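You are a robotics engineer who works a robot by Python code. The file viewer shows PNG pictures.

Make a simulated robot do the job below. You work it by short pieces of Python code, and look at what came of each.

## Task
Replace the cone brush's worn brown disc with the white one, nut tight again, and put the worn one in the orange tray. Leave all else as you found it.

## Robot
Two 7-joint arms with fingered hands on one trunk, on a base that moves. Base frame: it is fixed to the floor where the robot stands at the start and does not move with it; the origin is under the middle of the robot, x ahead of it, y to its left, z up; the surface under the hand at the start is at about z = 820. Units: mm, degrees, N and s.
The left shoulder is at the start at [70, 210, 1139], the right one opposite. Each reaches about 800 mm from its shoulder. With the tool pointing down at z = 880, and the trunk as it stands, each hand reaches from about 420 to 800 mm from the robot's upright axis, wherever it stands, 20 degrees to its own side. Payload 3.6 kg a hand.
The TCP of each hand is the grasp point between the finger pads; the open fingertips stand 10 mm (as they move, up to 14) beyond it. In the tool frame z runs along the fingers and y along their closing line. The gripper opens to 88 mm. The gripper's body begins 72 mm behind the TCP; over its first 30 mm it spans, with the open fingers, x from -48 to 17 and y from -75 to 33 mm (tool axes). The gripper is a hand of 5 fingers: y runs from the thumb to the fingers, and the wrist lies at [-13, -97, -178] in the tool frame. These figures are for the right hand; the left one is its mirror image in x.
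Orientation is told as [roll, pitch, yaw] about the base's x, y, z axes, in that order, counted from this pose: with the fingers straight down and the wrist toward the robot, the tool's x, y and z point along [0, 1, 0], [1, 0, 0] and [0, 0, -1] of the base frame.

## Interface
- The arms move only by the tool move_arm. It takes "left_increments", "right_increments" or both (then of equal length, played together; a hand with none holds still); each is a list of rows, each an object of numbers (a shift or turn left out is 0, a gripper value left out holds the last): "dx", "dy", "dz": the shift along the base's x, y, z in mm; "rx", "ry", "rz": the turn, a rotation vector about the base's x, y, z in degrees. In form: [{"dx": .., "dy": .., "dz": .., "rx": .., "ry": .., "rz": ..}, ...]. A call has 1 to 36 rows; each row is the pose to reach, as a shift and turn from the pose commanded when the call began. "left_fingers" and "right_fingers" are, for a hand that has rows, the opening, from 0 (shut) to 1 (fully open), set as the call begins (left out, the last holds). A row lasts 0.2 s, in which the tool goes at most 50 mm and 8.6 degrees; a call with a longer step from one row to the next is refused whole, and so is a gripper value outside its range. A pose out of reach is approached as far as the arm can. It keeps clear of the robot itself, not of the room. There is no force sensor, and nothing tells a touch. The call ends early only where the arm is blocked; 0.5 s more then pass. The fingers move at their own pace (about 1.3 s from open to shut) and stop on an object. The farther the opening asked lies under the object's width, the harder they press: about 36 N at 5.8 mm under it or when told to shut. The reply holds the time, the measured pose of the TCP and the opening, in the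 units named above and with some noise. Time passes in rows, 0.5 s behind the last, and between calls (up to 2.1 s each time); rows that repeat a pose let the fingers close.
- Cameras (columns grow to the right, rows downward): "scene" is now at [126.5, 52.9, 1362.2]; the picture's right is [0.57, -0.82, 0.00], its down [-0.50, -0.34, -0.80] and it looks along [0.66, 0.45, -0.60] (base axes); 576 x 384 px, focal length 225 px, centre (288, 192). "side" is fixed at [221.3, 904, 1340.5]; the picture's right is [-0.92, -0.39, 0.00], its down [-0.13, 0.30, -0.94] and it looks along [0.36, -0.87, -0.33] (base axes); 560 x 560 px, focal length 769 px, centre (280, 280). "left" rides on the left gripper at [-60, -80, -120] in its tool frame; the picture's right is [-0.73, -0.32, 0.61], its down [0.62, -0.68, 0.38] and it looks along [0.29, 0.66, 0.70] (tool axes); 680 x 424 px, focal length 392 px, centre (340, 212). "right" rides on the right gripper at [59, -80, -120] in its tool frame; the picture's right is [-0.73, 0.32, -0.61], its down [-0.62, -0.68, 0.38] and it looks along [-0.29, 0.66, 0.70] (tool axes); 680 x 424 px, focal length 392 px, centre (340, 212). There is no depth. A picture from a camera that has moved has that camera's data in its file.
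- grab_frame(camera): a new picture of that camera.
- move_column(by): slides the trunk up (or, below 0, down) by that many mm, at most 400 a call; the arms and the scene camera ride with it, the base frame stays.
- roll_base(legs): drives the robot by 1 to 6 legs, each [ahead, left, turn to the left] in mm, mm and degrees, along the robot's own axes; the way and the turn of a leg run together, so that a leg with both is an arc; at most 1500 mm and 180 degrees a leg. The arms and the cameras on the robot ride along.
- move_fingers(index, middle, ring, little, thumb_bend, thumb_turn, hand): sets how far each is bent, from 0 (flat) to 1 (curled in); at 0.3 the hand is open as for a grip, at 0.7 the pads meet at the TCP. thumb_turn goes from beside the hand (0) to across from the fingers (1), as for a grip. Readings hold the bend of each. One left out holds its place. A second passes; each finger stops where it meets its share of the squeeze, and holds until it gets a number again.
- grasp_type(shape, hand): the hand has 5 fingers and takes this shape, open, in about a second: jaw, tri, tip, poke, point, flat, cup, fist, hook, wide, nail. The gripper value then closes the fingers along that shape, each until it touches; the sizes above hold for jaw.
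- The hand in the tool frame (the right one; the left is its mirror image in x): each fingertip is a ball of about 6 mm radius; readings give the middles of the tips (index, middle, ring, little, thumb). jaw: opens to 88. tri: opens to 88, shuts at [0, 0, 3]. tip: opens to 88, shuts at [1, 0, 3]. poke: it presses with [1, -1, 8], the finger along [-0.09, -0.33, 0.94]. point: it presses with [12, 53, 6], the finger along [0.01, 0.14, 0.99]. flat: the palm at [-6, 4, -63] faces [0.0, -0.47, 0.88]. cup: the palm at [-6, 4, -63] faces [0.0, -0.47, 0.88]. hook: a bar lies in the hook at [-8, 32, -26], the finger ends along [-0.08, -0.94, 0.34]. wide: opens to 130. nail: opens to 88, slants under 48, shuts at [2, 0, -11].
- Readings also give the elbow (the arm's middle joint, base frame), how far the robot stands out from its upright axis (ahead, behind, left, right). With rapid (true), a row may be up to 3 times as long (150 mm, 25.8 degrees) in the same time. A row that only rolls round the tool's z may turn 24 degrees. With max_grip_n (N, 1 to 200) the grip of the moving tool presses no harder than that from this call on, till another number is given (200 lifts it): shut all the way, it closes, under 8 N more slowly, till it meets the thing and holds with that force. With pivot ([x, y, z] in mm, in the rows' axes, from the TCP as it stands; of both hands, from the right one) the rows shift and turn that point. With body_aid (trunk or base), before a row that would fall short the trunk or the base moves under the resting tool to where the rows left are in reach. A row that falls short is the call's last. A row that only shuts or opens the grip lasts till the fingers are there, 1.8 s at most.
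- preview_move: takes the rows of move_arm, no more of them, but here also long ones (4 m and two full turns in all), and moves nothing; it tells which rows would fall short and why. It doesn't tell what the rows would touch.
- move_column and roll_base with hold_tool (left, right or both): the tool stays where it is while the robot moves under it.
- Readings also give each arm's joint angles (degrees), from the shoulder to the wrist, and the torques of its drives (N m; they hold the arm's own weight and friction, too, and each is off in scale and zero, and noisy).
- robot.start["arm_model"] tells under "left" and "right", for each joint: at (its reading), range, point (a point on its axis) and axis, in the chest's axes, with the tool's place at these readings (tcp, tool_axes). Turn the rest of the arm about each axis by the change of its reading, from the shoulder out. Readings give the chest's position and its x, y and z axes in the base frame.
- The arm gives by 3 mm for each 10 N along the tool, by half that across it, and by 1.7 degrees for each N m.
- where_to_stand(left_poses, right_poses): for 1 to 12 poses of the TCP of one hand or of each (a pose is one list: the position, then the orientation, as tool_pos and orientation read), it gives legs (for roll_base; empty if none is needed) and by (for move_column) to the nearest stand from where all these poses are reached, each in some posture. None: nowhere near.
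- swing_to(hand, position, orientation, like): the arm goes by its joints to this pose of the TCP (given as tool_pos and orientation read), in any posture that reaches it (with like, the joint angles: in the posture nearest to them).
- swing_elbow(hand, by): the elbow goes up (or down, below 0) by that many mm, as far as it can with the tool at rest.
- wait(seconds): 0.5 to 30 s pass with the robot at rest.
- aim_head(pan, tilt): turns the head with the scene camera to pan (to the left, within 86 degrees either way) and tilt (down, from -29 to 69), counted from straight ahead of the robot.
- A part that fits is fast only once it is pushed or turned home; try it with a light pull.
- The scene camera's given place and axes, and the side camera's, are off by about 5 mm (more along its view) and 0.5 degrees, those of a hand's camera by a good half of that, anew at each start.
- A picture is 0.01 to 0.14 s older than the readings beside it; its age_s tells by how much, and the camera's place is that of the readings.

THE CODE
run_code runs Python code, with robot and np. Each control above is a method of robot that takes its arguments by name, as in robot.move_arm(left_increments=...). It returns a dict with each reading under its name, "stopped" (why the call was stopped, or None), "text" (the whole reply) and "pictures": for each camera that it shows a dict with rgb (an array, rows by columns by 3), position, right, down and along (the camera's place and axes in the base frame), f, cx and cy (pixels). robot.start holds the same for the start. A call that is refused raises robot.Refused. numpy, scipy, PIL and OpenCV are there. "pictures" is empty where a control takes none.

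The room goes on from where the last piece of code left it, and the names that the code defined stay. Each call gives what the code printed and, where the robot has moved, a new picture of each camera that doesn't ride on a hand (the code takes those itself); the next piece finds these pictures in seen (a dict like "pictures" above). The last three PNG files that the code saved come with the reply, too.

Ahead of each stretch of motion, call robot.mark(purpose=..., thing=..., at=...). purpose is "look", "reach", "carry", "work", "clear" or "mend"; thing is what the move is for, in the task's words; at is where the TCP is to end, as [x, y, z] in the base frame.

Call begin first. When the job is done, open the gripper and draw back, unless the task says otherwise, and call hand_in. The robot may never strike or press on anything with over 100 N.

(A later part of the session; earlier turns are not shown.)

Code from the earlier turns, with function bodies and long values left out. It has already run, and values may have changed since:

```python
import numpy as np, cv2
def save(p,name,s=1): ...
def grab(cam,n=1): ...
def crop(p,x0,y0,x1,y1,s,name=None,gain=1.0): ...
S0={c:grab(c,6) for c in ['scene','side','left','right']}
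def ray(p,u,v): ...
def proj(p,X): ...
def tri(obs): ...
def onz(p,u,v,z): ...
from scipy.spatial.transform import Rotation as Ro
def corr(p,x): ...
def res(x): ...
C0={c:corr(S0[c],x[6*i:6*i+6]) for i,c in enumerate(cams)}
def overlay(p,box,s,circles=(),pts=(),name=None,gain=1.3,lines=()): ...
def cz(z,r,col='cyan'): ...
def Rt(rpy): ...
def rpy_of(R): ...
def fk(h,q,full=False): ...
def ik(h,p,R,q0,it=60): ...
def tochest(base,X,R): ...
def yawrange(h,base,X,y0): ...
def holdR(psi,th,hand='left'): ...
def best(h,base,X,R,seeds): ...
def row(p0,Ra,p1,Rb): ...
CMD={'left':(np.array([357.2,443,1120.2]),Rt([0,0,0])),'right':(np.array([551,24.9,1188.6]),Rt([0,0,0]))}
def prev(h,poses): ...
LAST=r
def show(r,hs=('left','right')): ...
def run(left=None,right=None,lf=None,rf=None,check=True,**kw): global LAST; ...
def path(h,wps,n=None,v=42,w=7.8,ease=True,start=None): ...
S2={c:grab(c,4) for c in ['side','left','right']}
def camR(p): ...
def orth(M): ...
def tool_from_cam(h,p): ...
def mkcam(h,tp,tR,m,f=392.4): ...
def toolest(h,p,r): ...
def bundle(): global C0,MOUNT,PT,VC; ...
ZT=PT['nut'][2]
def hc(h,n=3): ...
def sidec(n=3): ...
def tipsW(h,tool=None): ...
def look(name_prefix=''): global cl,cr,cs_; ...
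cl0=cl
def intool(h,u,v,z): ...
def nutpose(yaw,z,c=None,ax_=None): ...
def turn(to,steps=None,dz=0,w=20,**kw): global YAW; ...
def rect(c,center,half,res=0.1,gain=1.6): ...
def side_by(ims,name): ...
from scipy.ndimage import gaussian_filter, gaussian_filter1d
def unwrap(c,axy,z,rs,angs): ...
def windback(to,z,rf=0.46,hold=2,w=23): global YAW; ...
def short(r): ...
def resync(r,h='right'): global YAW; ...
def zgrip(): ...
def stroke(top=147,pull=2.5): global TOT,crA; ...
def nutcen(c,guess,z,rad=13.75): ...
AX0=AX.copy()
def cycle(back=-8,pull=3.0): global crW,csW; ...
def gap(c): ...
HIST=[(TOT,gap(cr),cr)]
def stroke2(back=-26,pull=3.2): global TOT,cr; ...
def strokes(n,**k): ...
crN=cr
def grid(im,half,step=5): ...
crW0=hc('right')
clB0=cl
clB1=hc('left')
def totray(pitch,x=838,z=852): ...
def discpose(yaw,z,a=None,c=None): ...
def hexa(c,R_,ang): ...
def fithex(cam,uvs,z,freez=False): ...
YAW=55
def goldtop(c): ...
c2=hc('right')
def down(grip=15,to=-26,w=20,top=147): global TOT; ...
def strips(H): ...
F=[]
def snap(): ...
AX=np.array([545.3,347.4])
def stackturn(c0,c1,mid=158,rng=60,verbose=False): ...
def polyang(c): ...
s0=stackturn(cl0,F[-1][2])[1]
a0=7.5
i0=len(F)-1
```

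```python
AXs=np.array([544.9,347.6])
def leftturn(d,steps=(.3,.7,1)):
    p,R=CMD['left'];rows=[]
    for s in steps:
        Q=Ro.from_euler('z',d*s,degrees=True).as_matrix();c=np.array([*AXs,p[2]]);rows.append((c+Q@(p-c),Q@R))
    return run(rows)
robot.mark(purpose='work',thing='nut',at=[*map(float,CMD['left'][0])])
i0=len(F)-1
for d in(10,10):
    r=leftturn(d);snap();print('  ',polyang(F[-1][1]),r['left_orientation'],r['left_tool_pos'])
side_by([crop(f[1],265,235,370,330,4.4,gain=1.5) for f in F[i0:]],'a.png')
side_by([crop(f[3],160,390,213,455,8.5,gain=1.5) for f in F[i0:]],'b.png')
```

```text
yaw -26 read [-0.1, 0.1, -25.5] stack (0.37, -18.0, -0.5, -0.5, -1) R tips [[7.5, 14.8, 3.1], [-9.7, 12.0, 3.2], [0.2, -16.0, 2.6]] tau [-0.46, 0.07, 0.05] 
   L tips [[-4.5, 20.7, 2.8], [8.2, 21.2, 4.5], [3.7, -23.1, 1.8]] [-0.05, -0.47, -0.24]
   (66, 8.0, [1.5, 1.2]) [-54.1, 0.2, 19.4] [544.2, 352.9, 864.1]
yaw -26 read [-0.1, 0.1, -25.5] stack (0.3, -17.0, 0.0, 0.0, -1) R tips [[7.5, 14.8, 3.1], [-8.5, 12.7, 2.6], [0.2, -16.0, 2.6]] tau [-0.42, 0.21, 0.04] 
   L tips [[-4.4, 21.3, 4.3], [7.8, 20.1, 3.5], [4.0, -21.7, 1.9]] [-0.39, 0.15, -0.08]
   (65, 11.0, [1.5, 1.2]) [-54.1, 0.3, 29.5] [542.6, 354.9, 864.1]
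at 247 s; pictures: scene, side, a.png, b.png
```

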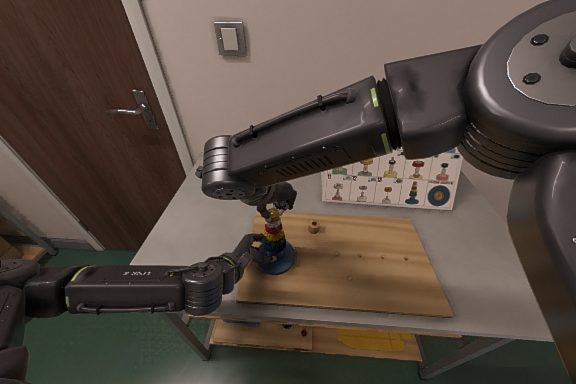

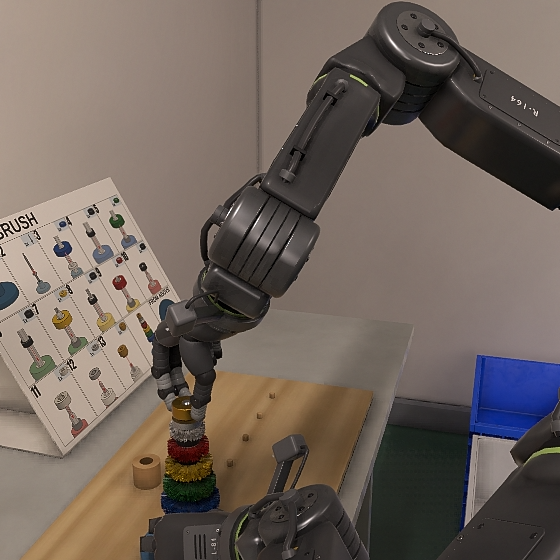

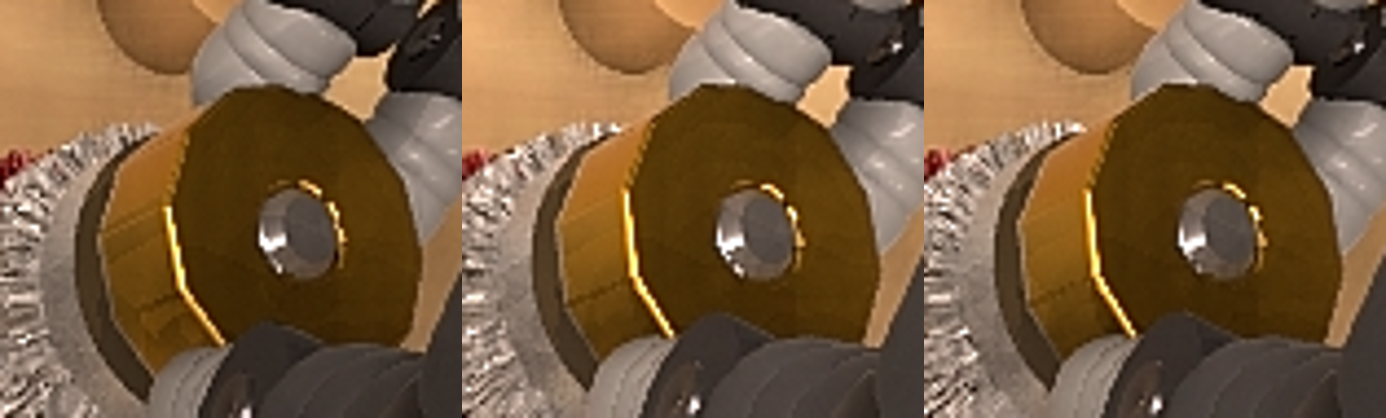

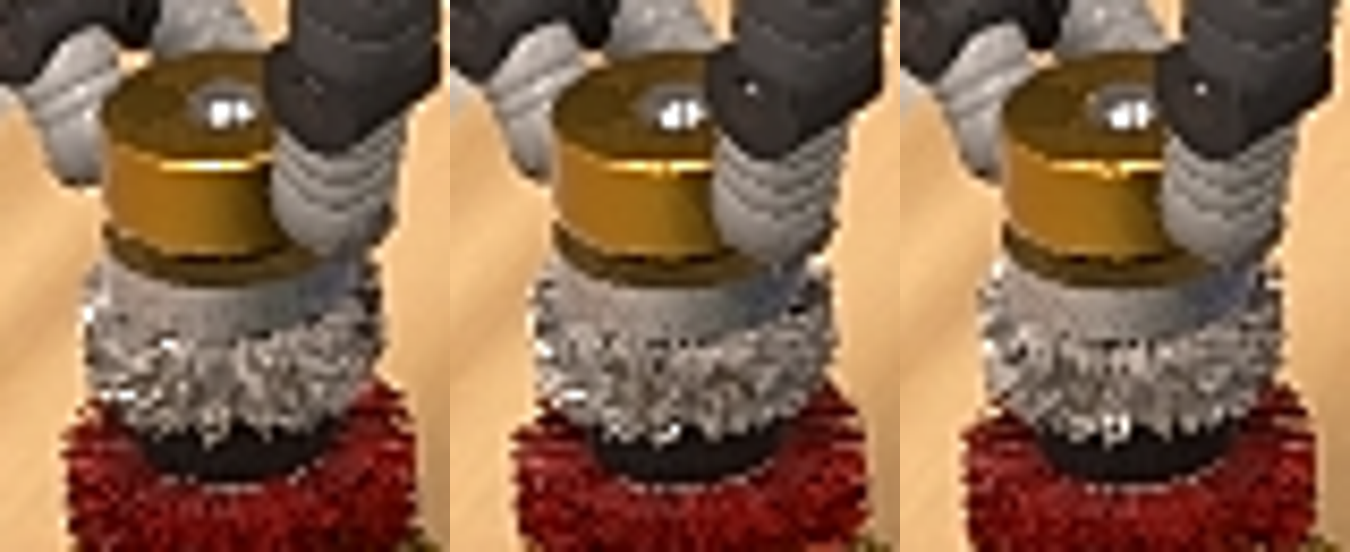

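```python
sA=F[-1][3];lA=F[-1][2]
robot.mark(purpose='work',thing='nut',at=[*map(float,AX),1000.])
p0,_=CMD['right'];pr=[CMD['right']]*2+[nutpose(y,999.8,ax_=[544.9,347.6]) for y in(-17,0,19,38,52,60)]
p,R=CMD['left'];pl=[CMD['left']]*3
for s in(.15,.4,.65,.87,1):
    Q=Ro.from_euler('z',10*s,degrees=True).as_matrix();c=np.array([*AXs,p[2]]);pl.append((c+Q@(p-c),Q@R))
r=run(pl,pr,rf=0.46);YAW=60;print(short(r));snap();show(r)
side_by([crop(c,155,390,225,500,6.5,gain=1.6) for c in(F[-4][3],sA,F[-1][3])],'a.png')
side_by([crop(c,230,0,560,424,1.4,gain=1.6) for c in(F[-4][2],lA,F[-1][2])],'b.png')
```

```text
[]
yaw 60 read [0.1, -0.1, 60.0] stack (0.11, 56.5, 1.0, 3.0, -1) R tips [[7.3, 26.0, 3.7], [-7.7, 25.2, 3.3], [0.0, -26.5, 1.8]] tau [-0.28, 0.53, 0.02] 
   L tips [[-6.6, 7.1, 1.5], [7.6, 7.3, 1.2], [-0.3, 7.6, -7.1]] [-0.55, 0.82, -0.17]
left pos [543.8, 354.4, 862.5] cmd [543.7 352.3 862.3] ori [-53.8, 0.0, 40.4] open 12.7 
   tips [[-6.6, 7.1, 1.5], [7.6, 7.3, 1.2], [-0.3, 7.6, -7.1]] 
   q [41.6, 53.8, -81.7, 135.4, -13.4, -74.7, 150.3] 
   tau [6.89, 1.06, 4.1, 5.5, -0.55, 0.82, -0.17]
right pos [546.3, 346.6, 998.8] cmd [545.4 346.9 999.8] ori [0.1, -0.1, 60.0] open 40.8 
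   tips [[7.3, 26.0, 3.7], [-7.7, 25.2, 3.3], [0.0, -26.5, 1.8]] 
   q [111.8, 16.6, -106.8, 105.3, 87.2, -42.2, 34.6] 
   tau [10.33, 0.6, 7.21, -2.22, -0.28, 0.53, 0.02]
t 250.9 chest [94.6, 247.9, 1138.2] stopped None
at 251 s; pictures: scene, side, a.png, b.png
```

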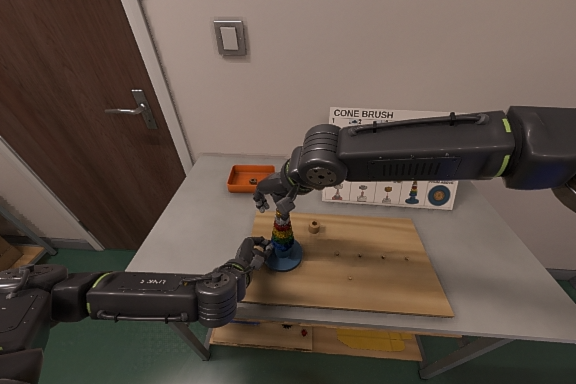

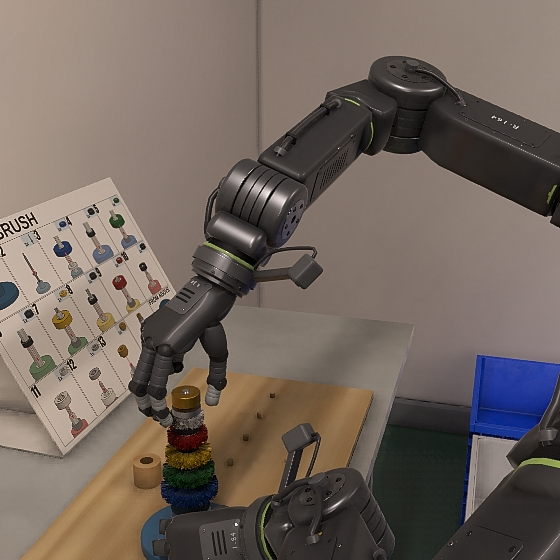

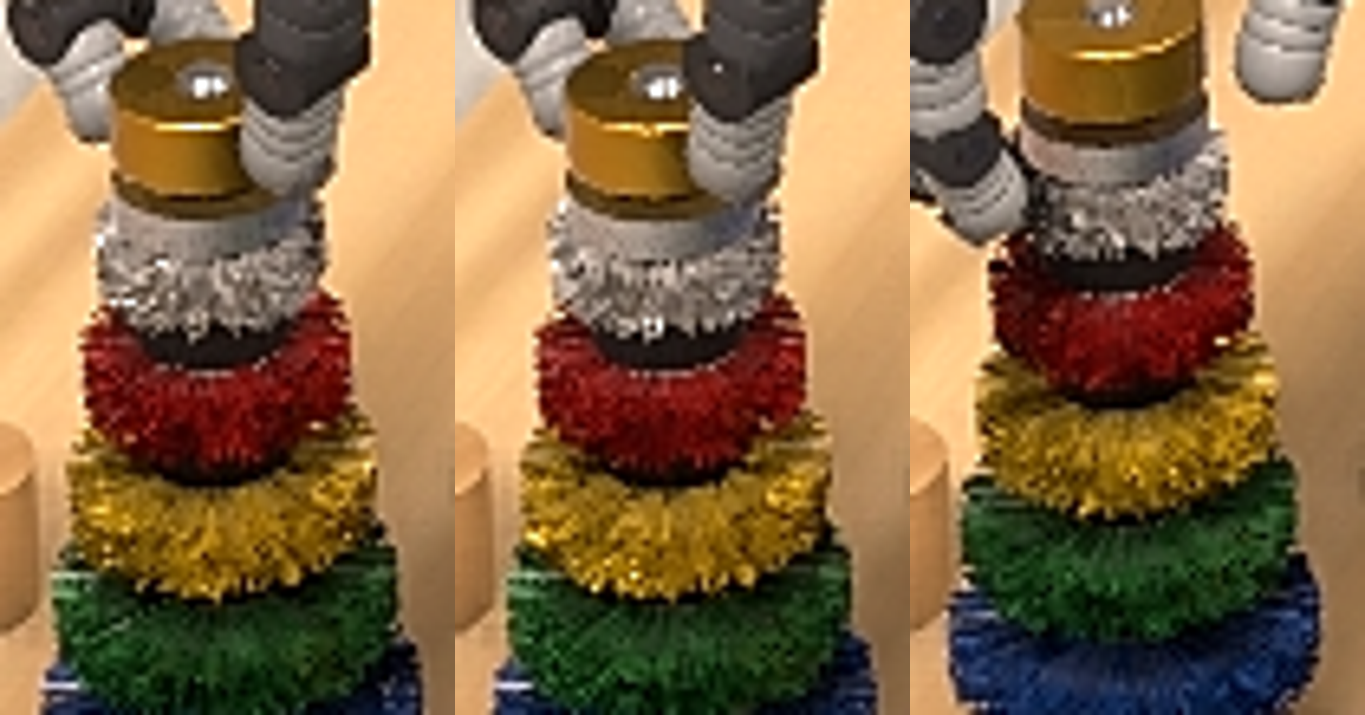

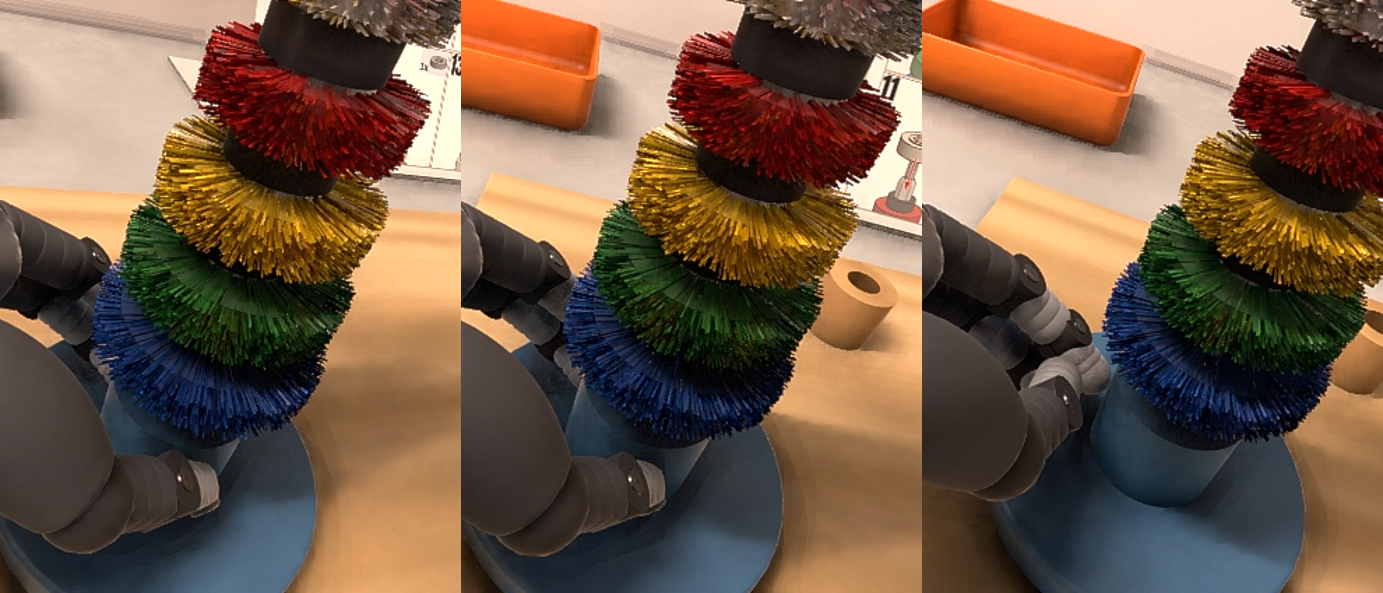

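```python
cr,cl,cs_=F[-1][1],F[-1][2],F[-1][3]
side_by([crop(cr,200,180,480,424,2.8,gain=1.6),crop(cs_,130,340,250,560,3.1,gain=1.5)],'a.png')
crop(cl,200,0,680,424,2.2,'b.png',gain=1.6)
```

```text
at 251 s; pictures: a.png, b.png
```

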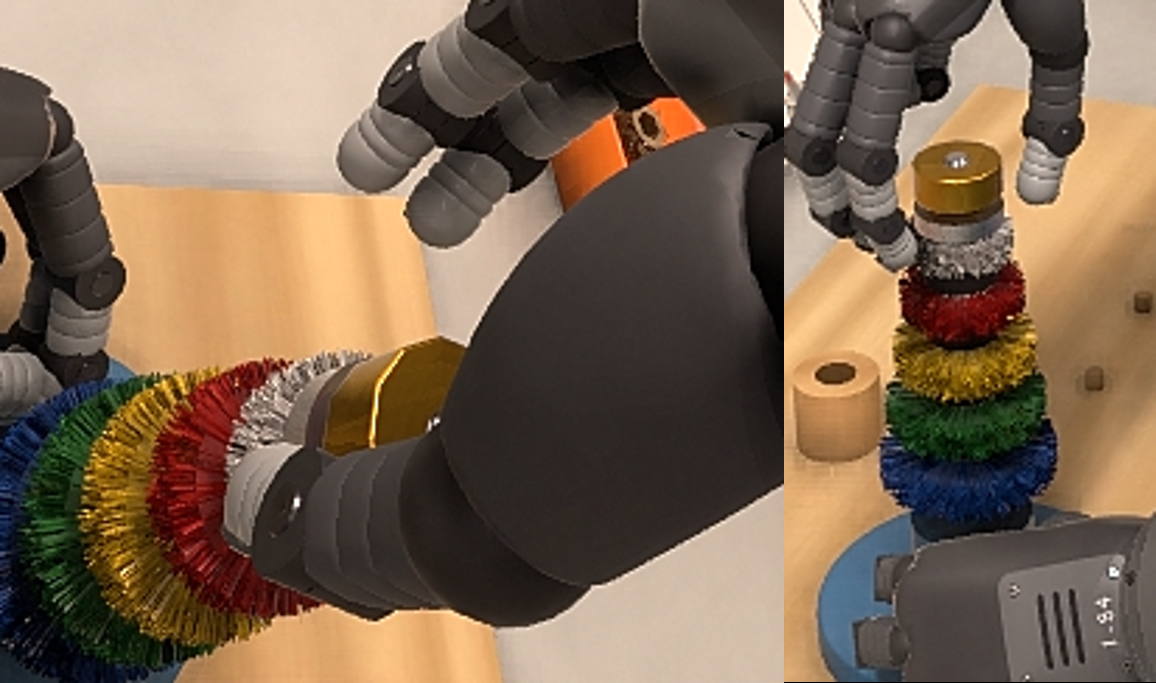

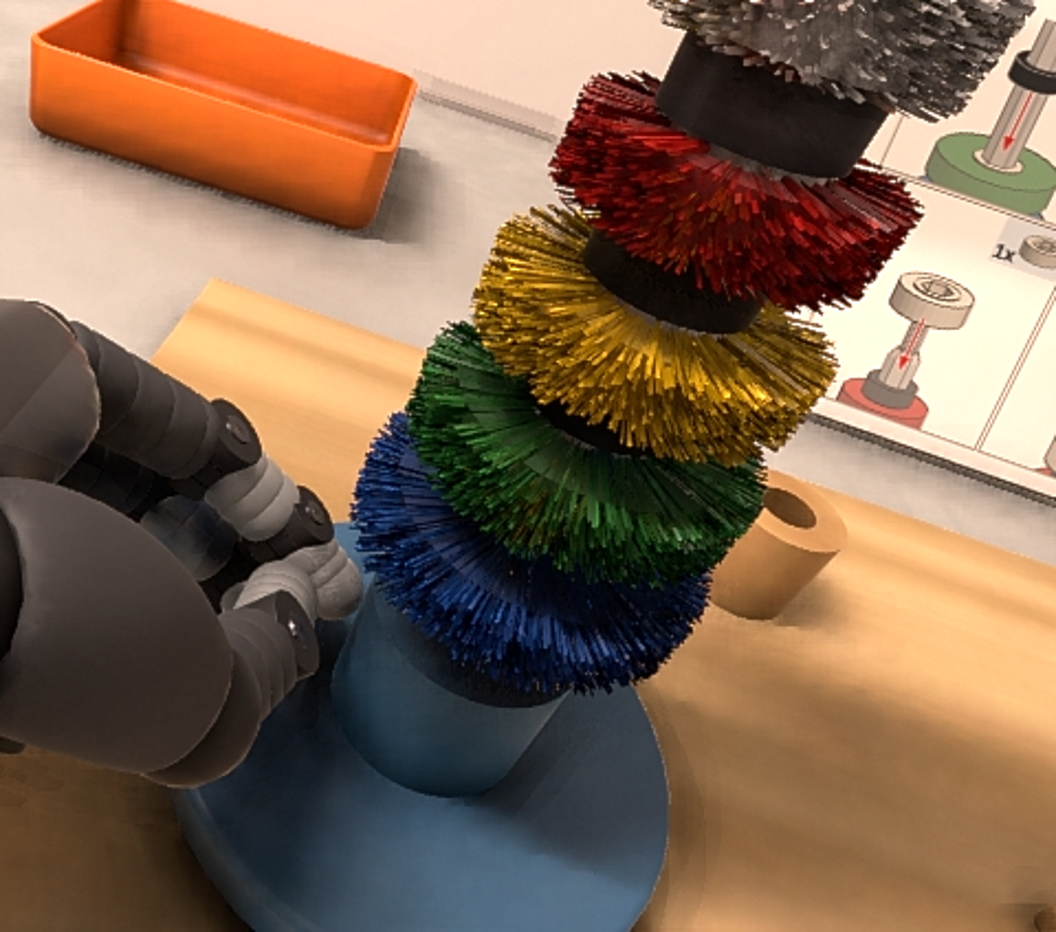

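```python
print(onz(C0['side'],182.9,403.4,ZT),onz(cs_,185.8,391.9,ZT))
AXprev=AX.copy();AX=(onz(cs_,185.8,391.9,ZT)-onz(C0['side'],182.9,403.4,ZT))[:2]+AX0;print(AX);ax=AX
a=overlay(cl,(250,0,680,424),1.8,[cz(844,52),cz(844,20,'red'),cz(874,20,'red'),cz(ZT-41,11.5,'white'),cz(ZT-61,11.5,'white')],gain=1.6)
b=overlay(cr,(200,240,420,424),3,[cz(ZT,13.75),cz(ZT-11,13.75),cz(ZT-21,13.75,'lime')],gain=1.6);side_by([a,b],'a.png')
print(stackturn(cl0,cl,mid=168,rng=80),stackturn(cl0,lA,mid=168,rng=80) if False else '')
print(tipsW('right',cr['tool']).round(1),tipsW('left',cl['tool']).round(1))
```

```text
[ 546.85445623  351.38913225 1001.72265963] [ 555.6191314   330.21589477 1001.72265963]
[556.0086096  329.66583174]
(0.29, -75.0, -2.5, 3.0, 1) 
[[552.6 372.6 994.9]
 [565.2 364.4 995.3]
 [532.7 323.4 996.8]] [[552.  355.3 867.7]
 [546.5 362.  856.4]
 [545.4 363.7 867.7]]
at 251 s; pictures: a.png
```

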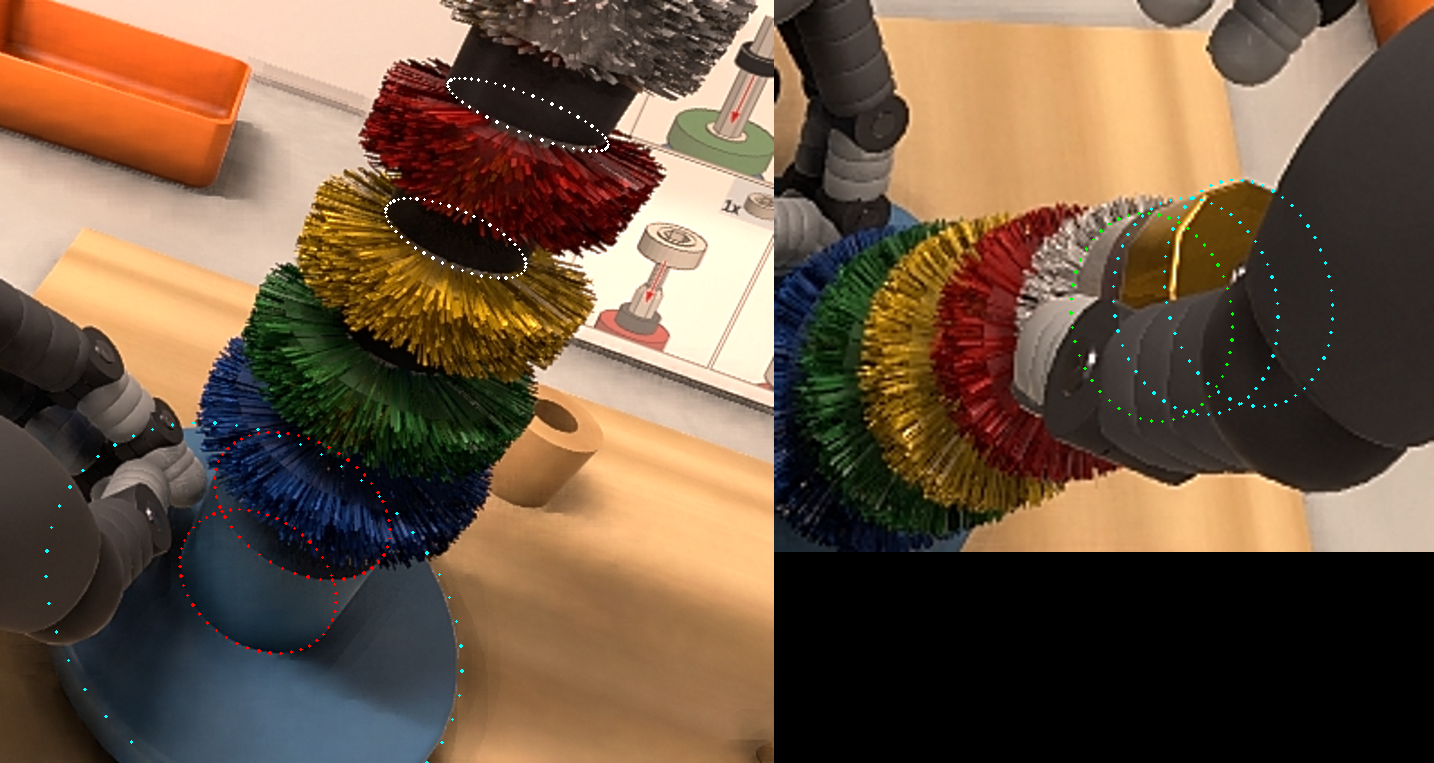

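```python
ANG=np.arange(0,360,1.)
LAY=[(ZT-41,17.5,20,'r'),(ZT-61,19,23,'y'),(ZT-81,22,26,'g'),(ZT-101,25,29,'b')]
def feat(c,a,dz=0,half=65):
    d=np.array(c['position'])[:2]-a;az=np.degrees(np.arctan2(d[1],d[0]));m0=abs((ANG-az+180)%360-180)<half
    Gs=[];Ms=[]
    for z,r0,r1,col in LAY:
        for dz2,rr in[(0,np.arange(r0-1.5,r1,.5)),(-3,np.array([r1-.5])),(-5,np.array([r1-.5])),(-7,np.array([r1-.5]))]:
            U=unwrap(c,a,z+dz+dz2,rr,ANG);R_,G_,B_=[gaussian_filter1d(U[...,i],3,axis=1,mode='wrap')+1 for i in range(3)]
            ok={'r':(R_>2.2*G_),'y':(R_>2.5*B_)&(G_>.5*R_)&(G_>2*B_),'g':(G_>1.2*R_),'b':(B_>1.25*R_)}[col]&m0&(R_+G_+B_>20)
            g=np.log(U.sum(2)+10);g=gaussian_filter1d(g,.8,axis=1,mode='wrap')-gaussian_filter1d(g,5,axis=1,mode='wrap')
            g=np.clip(g,-.3,.3);Gs.append(g*ok);Ms.append(ok*1.)
    return np.vstack(Gs),np.vstack(Ms)
def xc(A,B):
    f=lambda a,b:np.fft.irfft((np.conj(np.fft.rfft(a,axis=1))*np.fft.rfft(b,axis=1)).sum(0),360)
    n=np.maximum(f(A[1],B[1]),1);cc=f(A[0],B[0])/np.sqrt(np.maximum(f(A[0]**2,B[1]),1e-6)*np.maximum(f(A[1],B[0]**2),1e-6))
    return np.where(n>600,cc*np.sqrt(n/3000),0)
def match(refs,c,a,rng=2.1):
    res=[]
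    for nm,(cf,af,t0) in refs.items():
        A=feat(cf,af);best=np.full(360,-1.)
        for dx in np.arange(-rng+.1,rng,.67):
            for dy in np.arange(-rng+.1,rng,.67):
                best=np.maximum(best,xc(A,feat(c,a+[dx,dy])))
        k=best.argmax();o=best.copy();o[(np.arange(-10,11)+k)%360]=-1
        res.append((nm,int((k+t0+180)%360-180),round(float(best[k]),2),round(float(o.max()),2)))
    return res
REF={'cl0':(cl0,AX0,0),'L2':({**VC['left2'],'rgb':S2['left']['rgb']},AX0,0),'R2':({**VC['right2'],'rgb':S2['right']['rgb']},AX0,0),
 'crN':(crN,np.array([545.9,349.1]),6),'crW0':(crW0,np.array([546,349.]),6),'clB0':(clB0,np.array([545.2,349.6]),6),'clB1':(clB1,np.array([545.7,349.4]),6),'H147':(HIST[0][2],np.array([546,349.]),6),'cN':(c2,np.array([545.8,349.2]),6)}
print('test lA',match(REF,lA,np.array([545.3,347.4])))
print('now L',match(REF,cl,AX))
print('now R',match(REF,cr,AX))
```

```text
test lA [('cl0', -17, 0.28, 0.19), ('L2', 18, 0.2, 0.17), ('R2', 50, 0.18, 0.18), ('crN', -14, 0.17, 0.16), ('crW0', -10, 0.37, 0.16), ('clB0', -10, 0.27, 0.16), ('clB1', -9, 0.29, 0.17), ('H147', -99, 0.21, 0.18), ('cN', -11, 0.37, 0.2)]
now L [('cl0', -10, 0.44, 0.21), ('L2', 44, 0.19, 0.19), ('R2', -14, 0.2, 0.15), ('crN', -79, 0.18, 0.17), ('crW0', -2, 0.38, 0.22), ('clB0', -5, 0.32, 0.24), ('clB1', -4, 0.33, 0.17), ('H147', -60, 0.16, 0.16), ('cN', -6, 0.37, 0.17)]
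now R [('cl0', -11, 0.28, 0.18), ('L2', -9, 0.2, 0.15), ('R2', -8, 0.21, 0.17), ('crN', -4, 0.22, 0.18), ('crW0', -4, 0.44, 0.17), ('clB0', -4, 0.47, 0.22), ('clB1', -3, 0.44, 0.17), ('H147', -68, 0.18, 0.14), ('cN', -5, 0.65, 0.14)]
at 251 s; pictures: none, as the robot has not moved
```

```python
robot.mark(purpose='mend',thing='cone brush stand, slipped from the left hand',at=[*map(float,AX),863.])
p,R=CMD['left'];zh=np.array([R[0,2],R[1,2],0]);zh/=np.linalg.norm(zh)
Rh3=holdR(-72,36);zh3=np.array([Rh3[0,2],Rh3[1,2],0]);zh3/=np.linalg.norm(zh3)
PH3=np.array([*AX,863.])+zh3*(3.5-2.4)+[0.6,0,0]
back=p-zh*7+[0,0,1]
pl=[(p-zh*4,R),(back,R),(back,R),(back,R),(back,R)]+path('left',[(PH3-zh3*22,holdR(-66,36)),(PH3,Rh3)],start=(back,R),n=5)
CN=np.array([1.0,0.6,0])
p0=CMD['right'][0];p1,R1=nutpose(60,999.8)
pr=[(p0+(p1-p0)*s,R1) for s in(.1,.3,.6,.85,1)]
r=run(pl,pr,lf=0.75);print(short(r));show(r)
cl,cr,cs_=hc('left'),hc('right'),sidec();ax=AX
a=overlay(cl,(230,0,600,424),1.7,[cz(844,52),cz(874,20,'red'),cz(ZT-41,11.5,'white')],[(t,'lime') for t in tipsW('left',cl['tool'])],gain=1.6)
b=overlay(cr,(250,220,400,360),5,[cz(ZT,13.75),cz(ZT-11,13.75)],gain=1.6);side_by([a,b],'a.png')
print(onz(cs_,185.8,391.9,ZT),tipsW('left',cl['tool']).round(1));crop(cs_,160,375,210,430,10,'b.png',1.5)
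```

```text
[]
left pos [556.7, 326.6, 864.7] cmd [556.9 328.6 863. ] ori [-54.0, 0.0, 17.8] open 66.4 
   tips [[-7.2, 39.1, 3.5], [7.5, 38.4, 2.8], [-0.2, -39.8, 3.1]] 
   q [44.0, 58.0, -78.0, 128.3, -2.0, -43.9, 135.5] 
   tau [7.24, 3.76, 5.12, 4.11, -0.37, 0.23, -0.14]
right pos [557.4, 328.4, 999.1] cmd [556.6 328.6 999.8] ori [0.1, -0.1, 60.0] open 40.8 
   tips [[7.3, 26.0, 3.7], [-7.7, 25.2, 3.3], [0.0, -26.5, 1.8]] 
   q [111.0, 19.5, -106.9, 105.2, 88.5, -42.2, 30.6] 
   tau [10.66, -0.21, 7.58, -3.25, -0.21, 0.45, -0.12]
t 254.9 chest [93.7, 247.4, 1141.4] stopped None
[ 555.6191314   330.21589477 1001.72265963] [[596.3 332.9 869.2]
 [592.8 341.5 857.7]
 [519.9 312.9 863.7]]
at 255 s; pictures: scene, side, a.png, b.png
```

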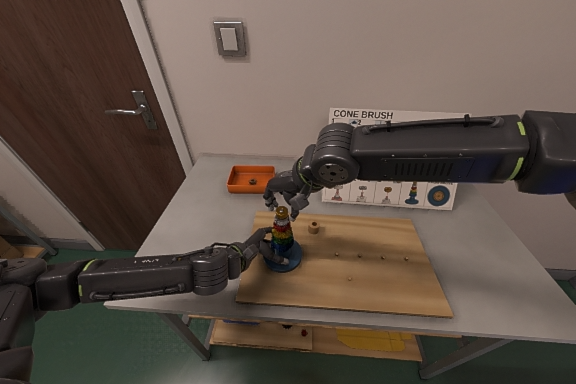

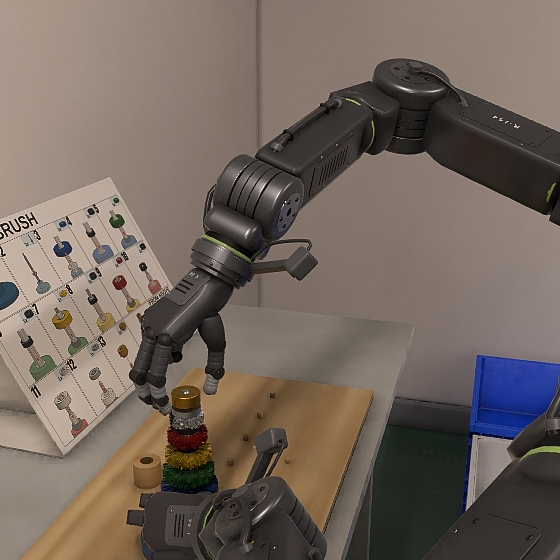

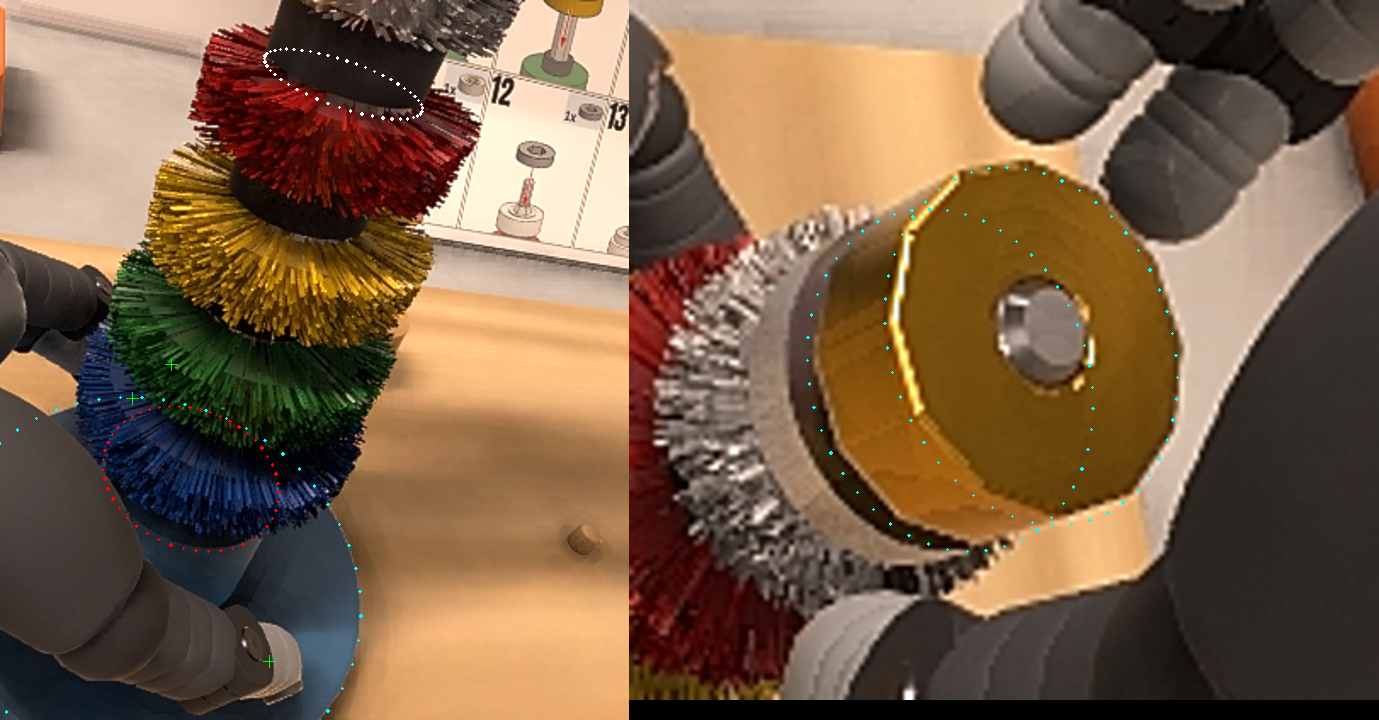

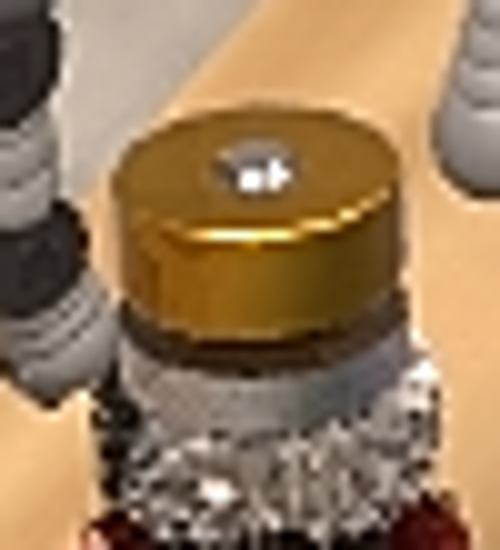

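```python
r=run([CMD['left']],lf=0,max_grip_n=24)
robot.mark(purpose='work',thing='nut',at=[*map(float,AX),1000.])
r=run(None,[CMD['right']],rf=0,max_grip_n=200);show(r)
G=[]
def snap2():
    c=hc('right',2);l=hc('left',2);s=sidec(2);G.append((YAW,c,l,s))
    st=match({'0':(G[0][2],AX,0)},l,AX,rng=1.5)[0]
    print('yaw',YAW,'read',LAST['right_orientation'],'stack',st[1:],'nut',polyang(c),'\n   R tips',LAST['right_fingertips'][:2]+LAST['right_fingertips'][4:],'tau',LAST['right_joint torques'][4:],'\n   L tips',LAST['left_fingertips'][:2]+LAST['left_fingertips'][4:],LAST['left_joint torques'][4:])
snap2()
for to in(46,32):
    r=turn(to,steps=[.3,.7,1]);snap2()
side_by([crop(f[1],265,235,370,330,4.4,gain=1.5) for f in G],'a.png')
side_by([crop(f[3],160,378,213,443,8.5,gain=1.5) for f in G],'b.png')
```

```text
left pos [557.7, 326.7, 864.6] cmd [556.9 328.6 863. ] ori [-53.9, -0.2, 18.1] open 27.3 
   tips [[-6.7, 20.3, 2.7], [6.5, 22.0, 3.1], [-0.6, -23.8, 2.7]] 
   q [44.0, 58.0, -77.9, 128.3, -2.2, -44.1, 135.5] 
   tau [6.96, 4.69, 5.07, 3.96, -0.33, 0.1, -0.12]
right pos [557.7, 328.3, 999.0] cmd [556.6 328.6 999.8] ori [0.1, -0.1, 60.0] open 16.5 
   tips [[6.9, 13.8, 3.9], [-8.8, 12.6, 3.0], [-1.0, -16.6, 2.8]] 
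   q [111.0, 19.5, -106.9, 105.2, 88.5, -42.2, 30.7] 
   tau [10.8, 0.56, 7.55, -2.44, -0.21, 0.49, -0.03]
t 258.7 chest [94.0, 247.0, 1141.4] stopped None
yaw 60 read [0.1, -0.1, 60.0] stack (0, 1.43, 0.19) nut (189, 0.0, [2.4, -0.9]) 
   R tips [[6.9, 13.8, 3.9], [-8.8, 12.6, 3.0], [-1.0, -16.6, 2.8]] tau [-0.21, 0.49, -0.03] 
   L tips [[-6.7, 20.3, 2.7], [6.5, 22.0, 3.1], [-0.6, -23.8, 2.7]] [-0.33, 0.1, -0.12]
yaw 46 read [0.0, 0.3, 46.1] stack (-1, 0.62, 0.19) nut (104, 16.0, [3.8, -1.2]) 
   R tips [[2.2, 14.4, 4.1], [-6.8, 10.0, 1.9], [3.9, -16.4, 2.5]] tau [-0.18, 0.69, 0.1] 
   L tips [[-6.7, 20.3, 2.7], [6.5, 22.0, 3.1], [-0.6, -23.8, 2.7]] [-0.32, 0.11, -0.12]
yaw 32 read [0.1, -0.1, 32.1] stack (1, 0.23, 0.13) nut (6, 23.0, [5.9, 3.2]) 
   R tips [[8.9, 13.4, 3.3], [-6.2, 7.1, 2.2], [0.7, -11.2, 0.4]] tau [-0.48, 0.79, -0.01] 
   L tips [[-7.4, 19.3, 2.6], [6.6, 21.2, 3.9], [0.2, -24.4, 2.4]] [-0.29, 0.11, -0.17]
at 261 s; pictures: scene, side, a.png, b.png
```

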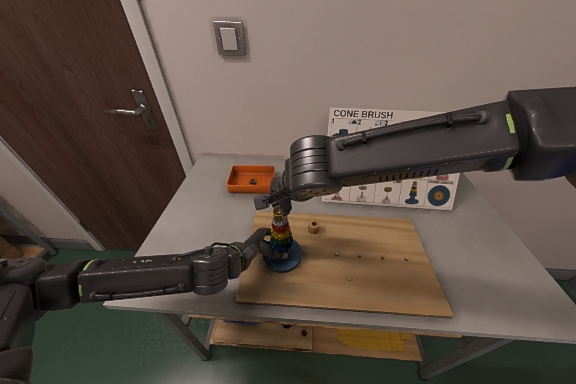

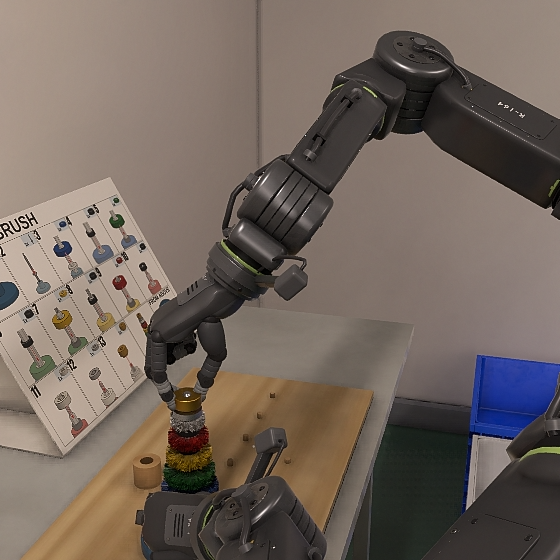

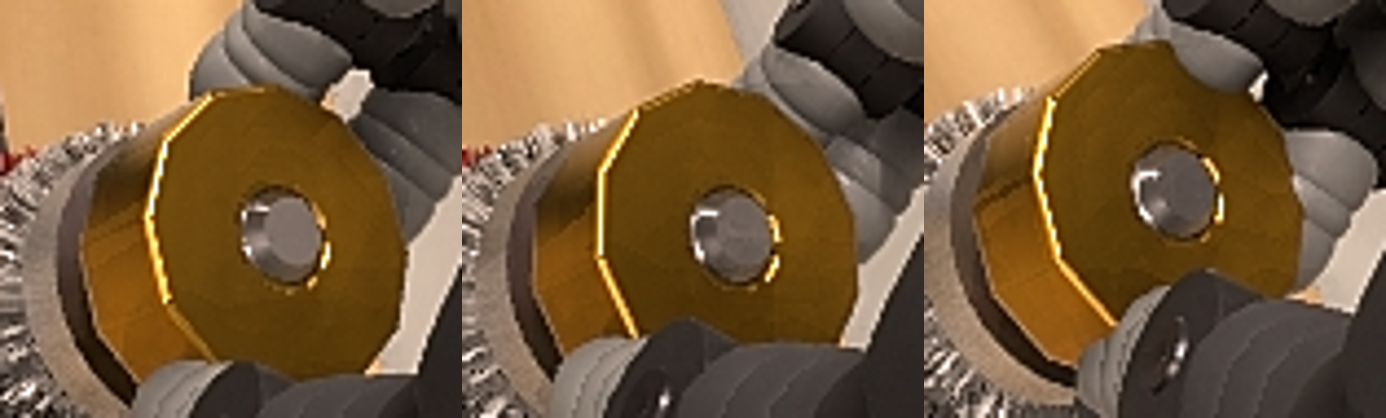

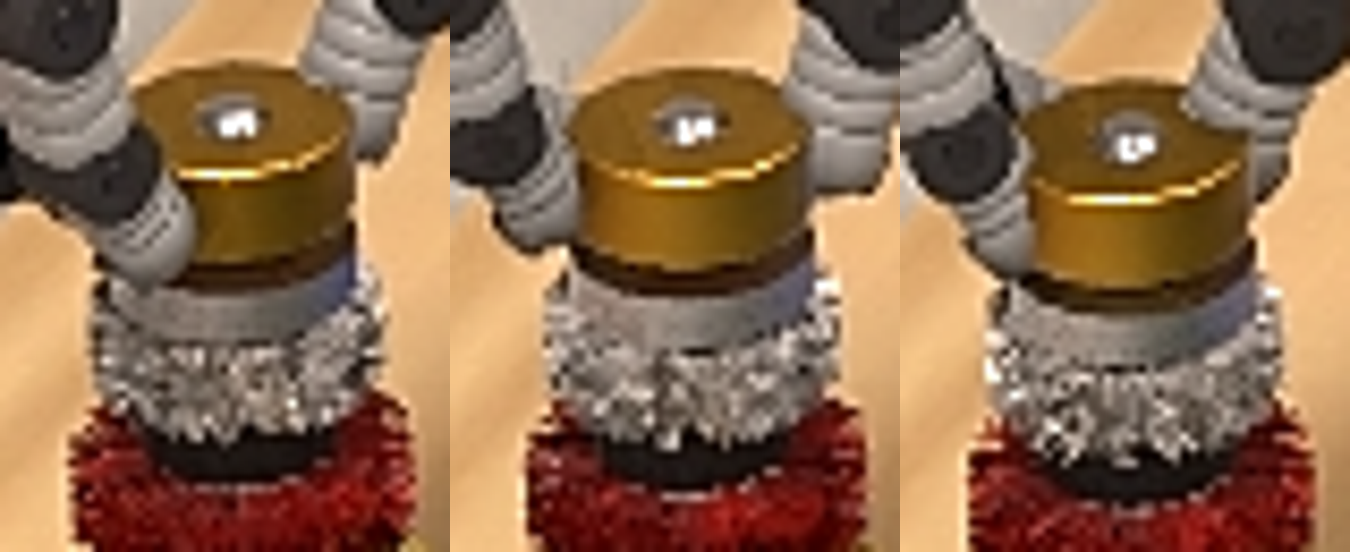

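```python
CN=np.array([0.0,0.8,0])
r=windback(45,999.8,hold=2,w=8);resync(r);snap2()
c=G[-1][1];s=G[-1][3];print(c['tool'][0])
side_by([grid(rect(c,[*AX,ZT],18,.06,1.8),18),crop(s,160,378,213,443,9,gain=1.5)],'a.png')
```

```text
yaw 45 read [0.1, 0.1, 45.1] stack (-1, 0.34, 0.18) nut (135, 11.0, [0.5, 1.1]) 
   R tips [[7.3, 25.8, 3.7], [-7.0, 26.1, 2.7], [-0.7, -26.9, 2.5]] tau [-0.3, 0.44, -0.06] 
   L tips [[-7.4, 19.3, 2.6], [6.9, 21.7, 3.1], [0.2, -24.4, 2.4]] [-0.35, 0.19, -0.17]
[555.91074771 329.96446339 999.72922328]
at 264 s; pictures: scene, side, a.png
```

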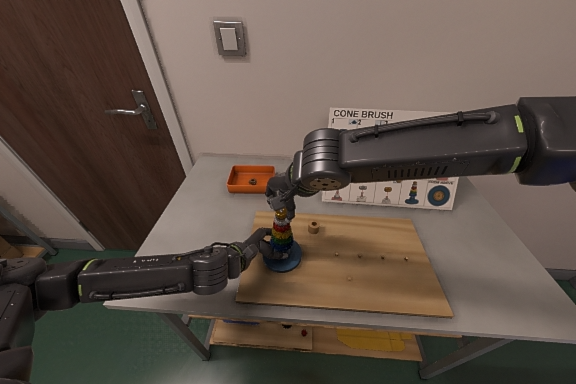

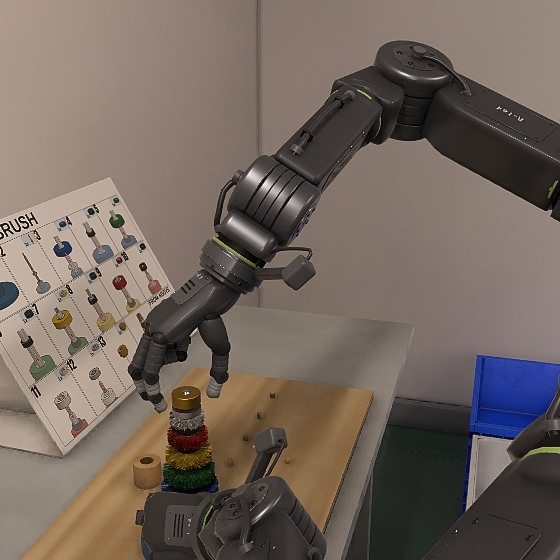

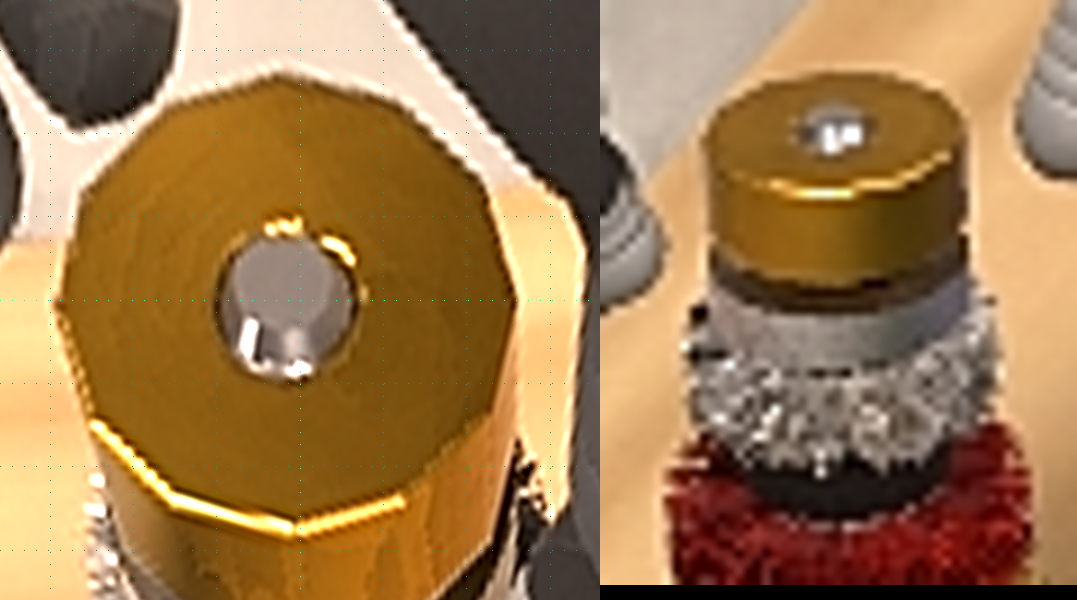

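```python
CN=np.array([0.3,0.9,0])
r=run(None,[CMD['right']],rf=0);snap2()
r=turn(31,steps=[.2,.5,.8,1]);snap2()
side_by([crop(f[1],265,235,370,330,4.4,gain=1.5) for f in G[-3:]],'a.png')
side_by([grid(rect(f[1],[*AX,ZT],18,.08,1.8),18) for f in G[-3:]],'b.png')
```

```text
yaw 45 read [0.2, 0.0, 45.1] stack (3, 0.21, 0.17) nut (140, 13.0, [1.5, -1.1]) 
   R tips [[7.7, 14.3, 4.1], [-8.9, 11.4, 2.2], [-0.4, -17.1, 2.0]] tau [-0.29, 0.27, -0.04] 
   L tips [[-7.4, 19.3, 2.6], [5.8, 22.3, 2.7], [0.5, -24.0, 1.9]] [-0.5, 0.26, -0.13]
yaw 31 read [0.0, 0.0, 31.4] stack (-5, 0.24, 0.21) nut (105, 6.0, [1.0, -1.4]) 
   R tips [[8.5, 12.8, 2.7], [-6.9, 11.8, 3.2], [-2.8, -17.0, 2.0]] tau [-0.34, 0.01, 0.01] 
   L tips [[-7.4, 19.3, 2.6], [5.8, 22.3, 2.7], [0.5, -24.0, 1.9]] [-0.6, 0.2, -0.1]
at 267 s; pictures: scene, side, a.png, b.png
```

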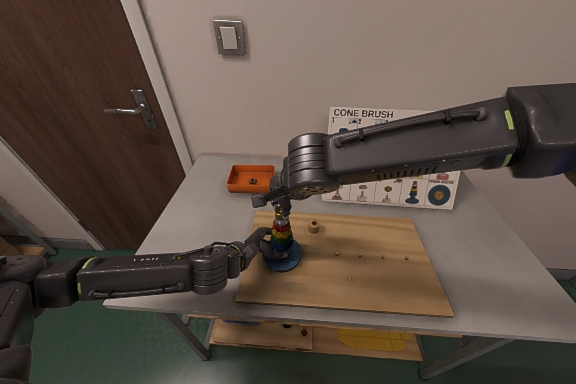

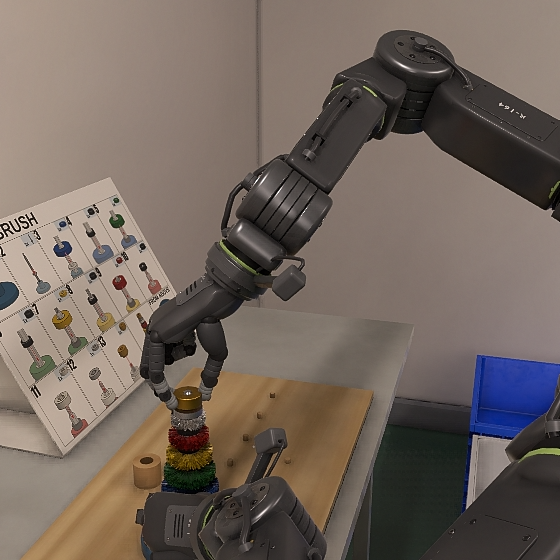

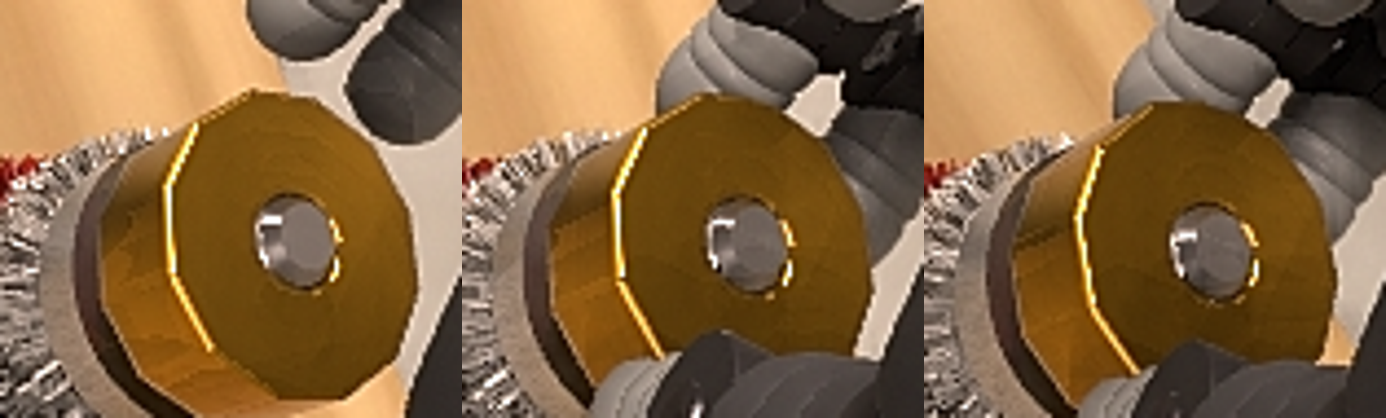

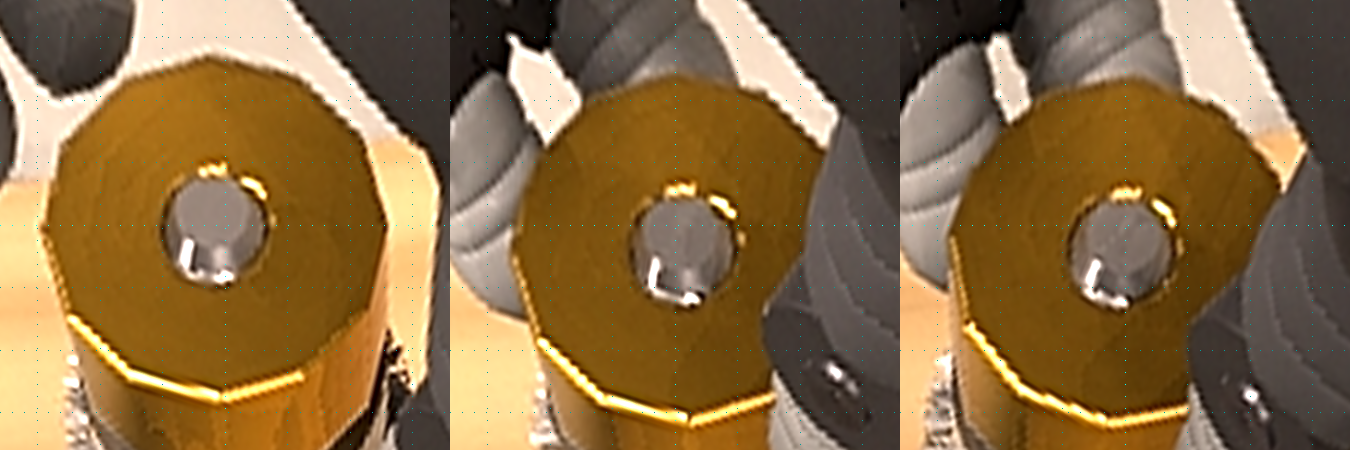

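```python
print(CMD)
print(AX, AX0)
ps={c:robot.grab_frame(camera=c) for c in ('side','scene','left')}
from PIL import Image
for c in ps:
    p=ps[c]
    rgb = p['pictures'][c]['rgb'] if 'pictures' in p else p['rgb']
    Image.fromarray(np.asarray(rgb).astype(np.uint8)).save(f'{c}_now.png')
```

```text
{'left': (array([556.9485283 , 328.61966957, 863.        ]), array([[-1.81635632e-01,  9.51056516e-01,  2.50000000e-01],
       [ 5.59016994e-01,  3.09016994e-01, -7.69420884e-01],
       [-8.09016994e-01, -1.05376685e-17, -5.87785252e-01]])), 'right': (array([555.39167045, 328.94514728, 999.8       ]), array([[-0.51503807,  0.8571673 ,  0.        ],
       [ 0.8571673 ,  0.51503807,  0.        ],
       [ 0.        ,  0.        , -1.        ]]))}
[556.0086096  329.66583174] [547.24393444 350.83906922]
at 267 s; pictures: side_now.png, scene_now.png, left_now.png
```

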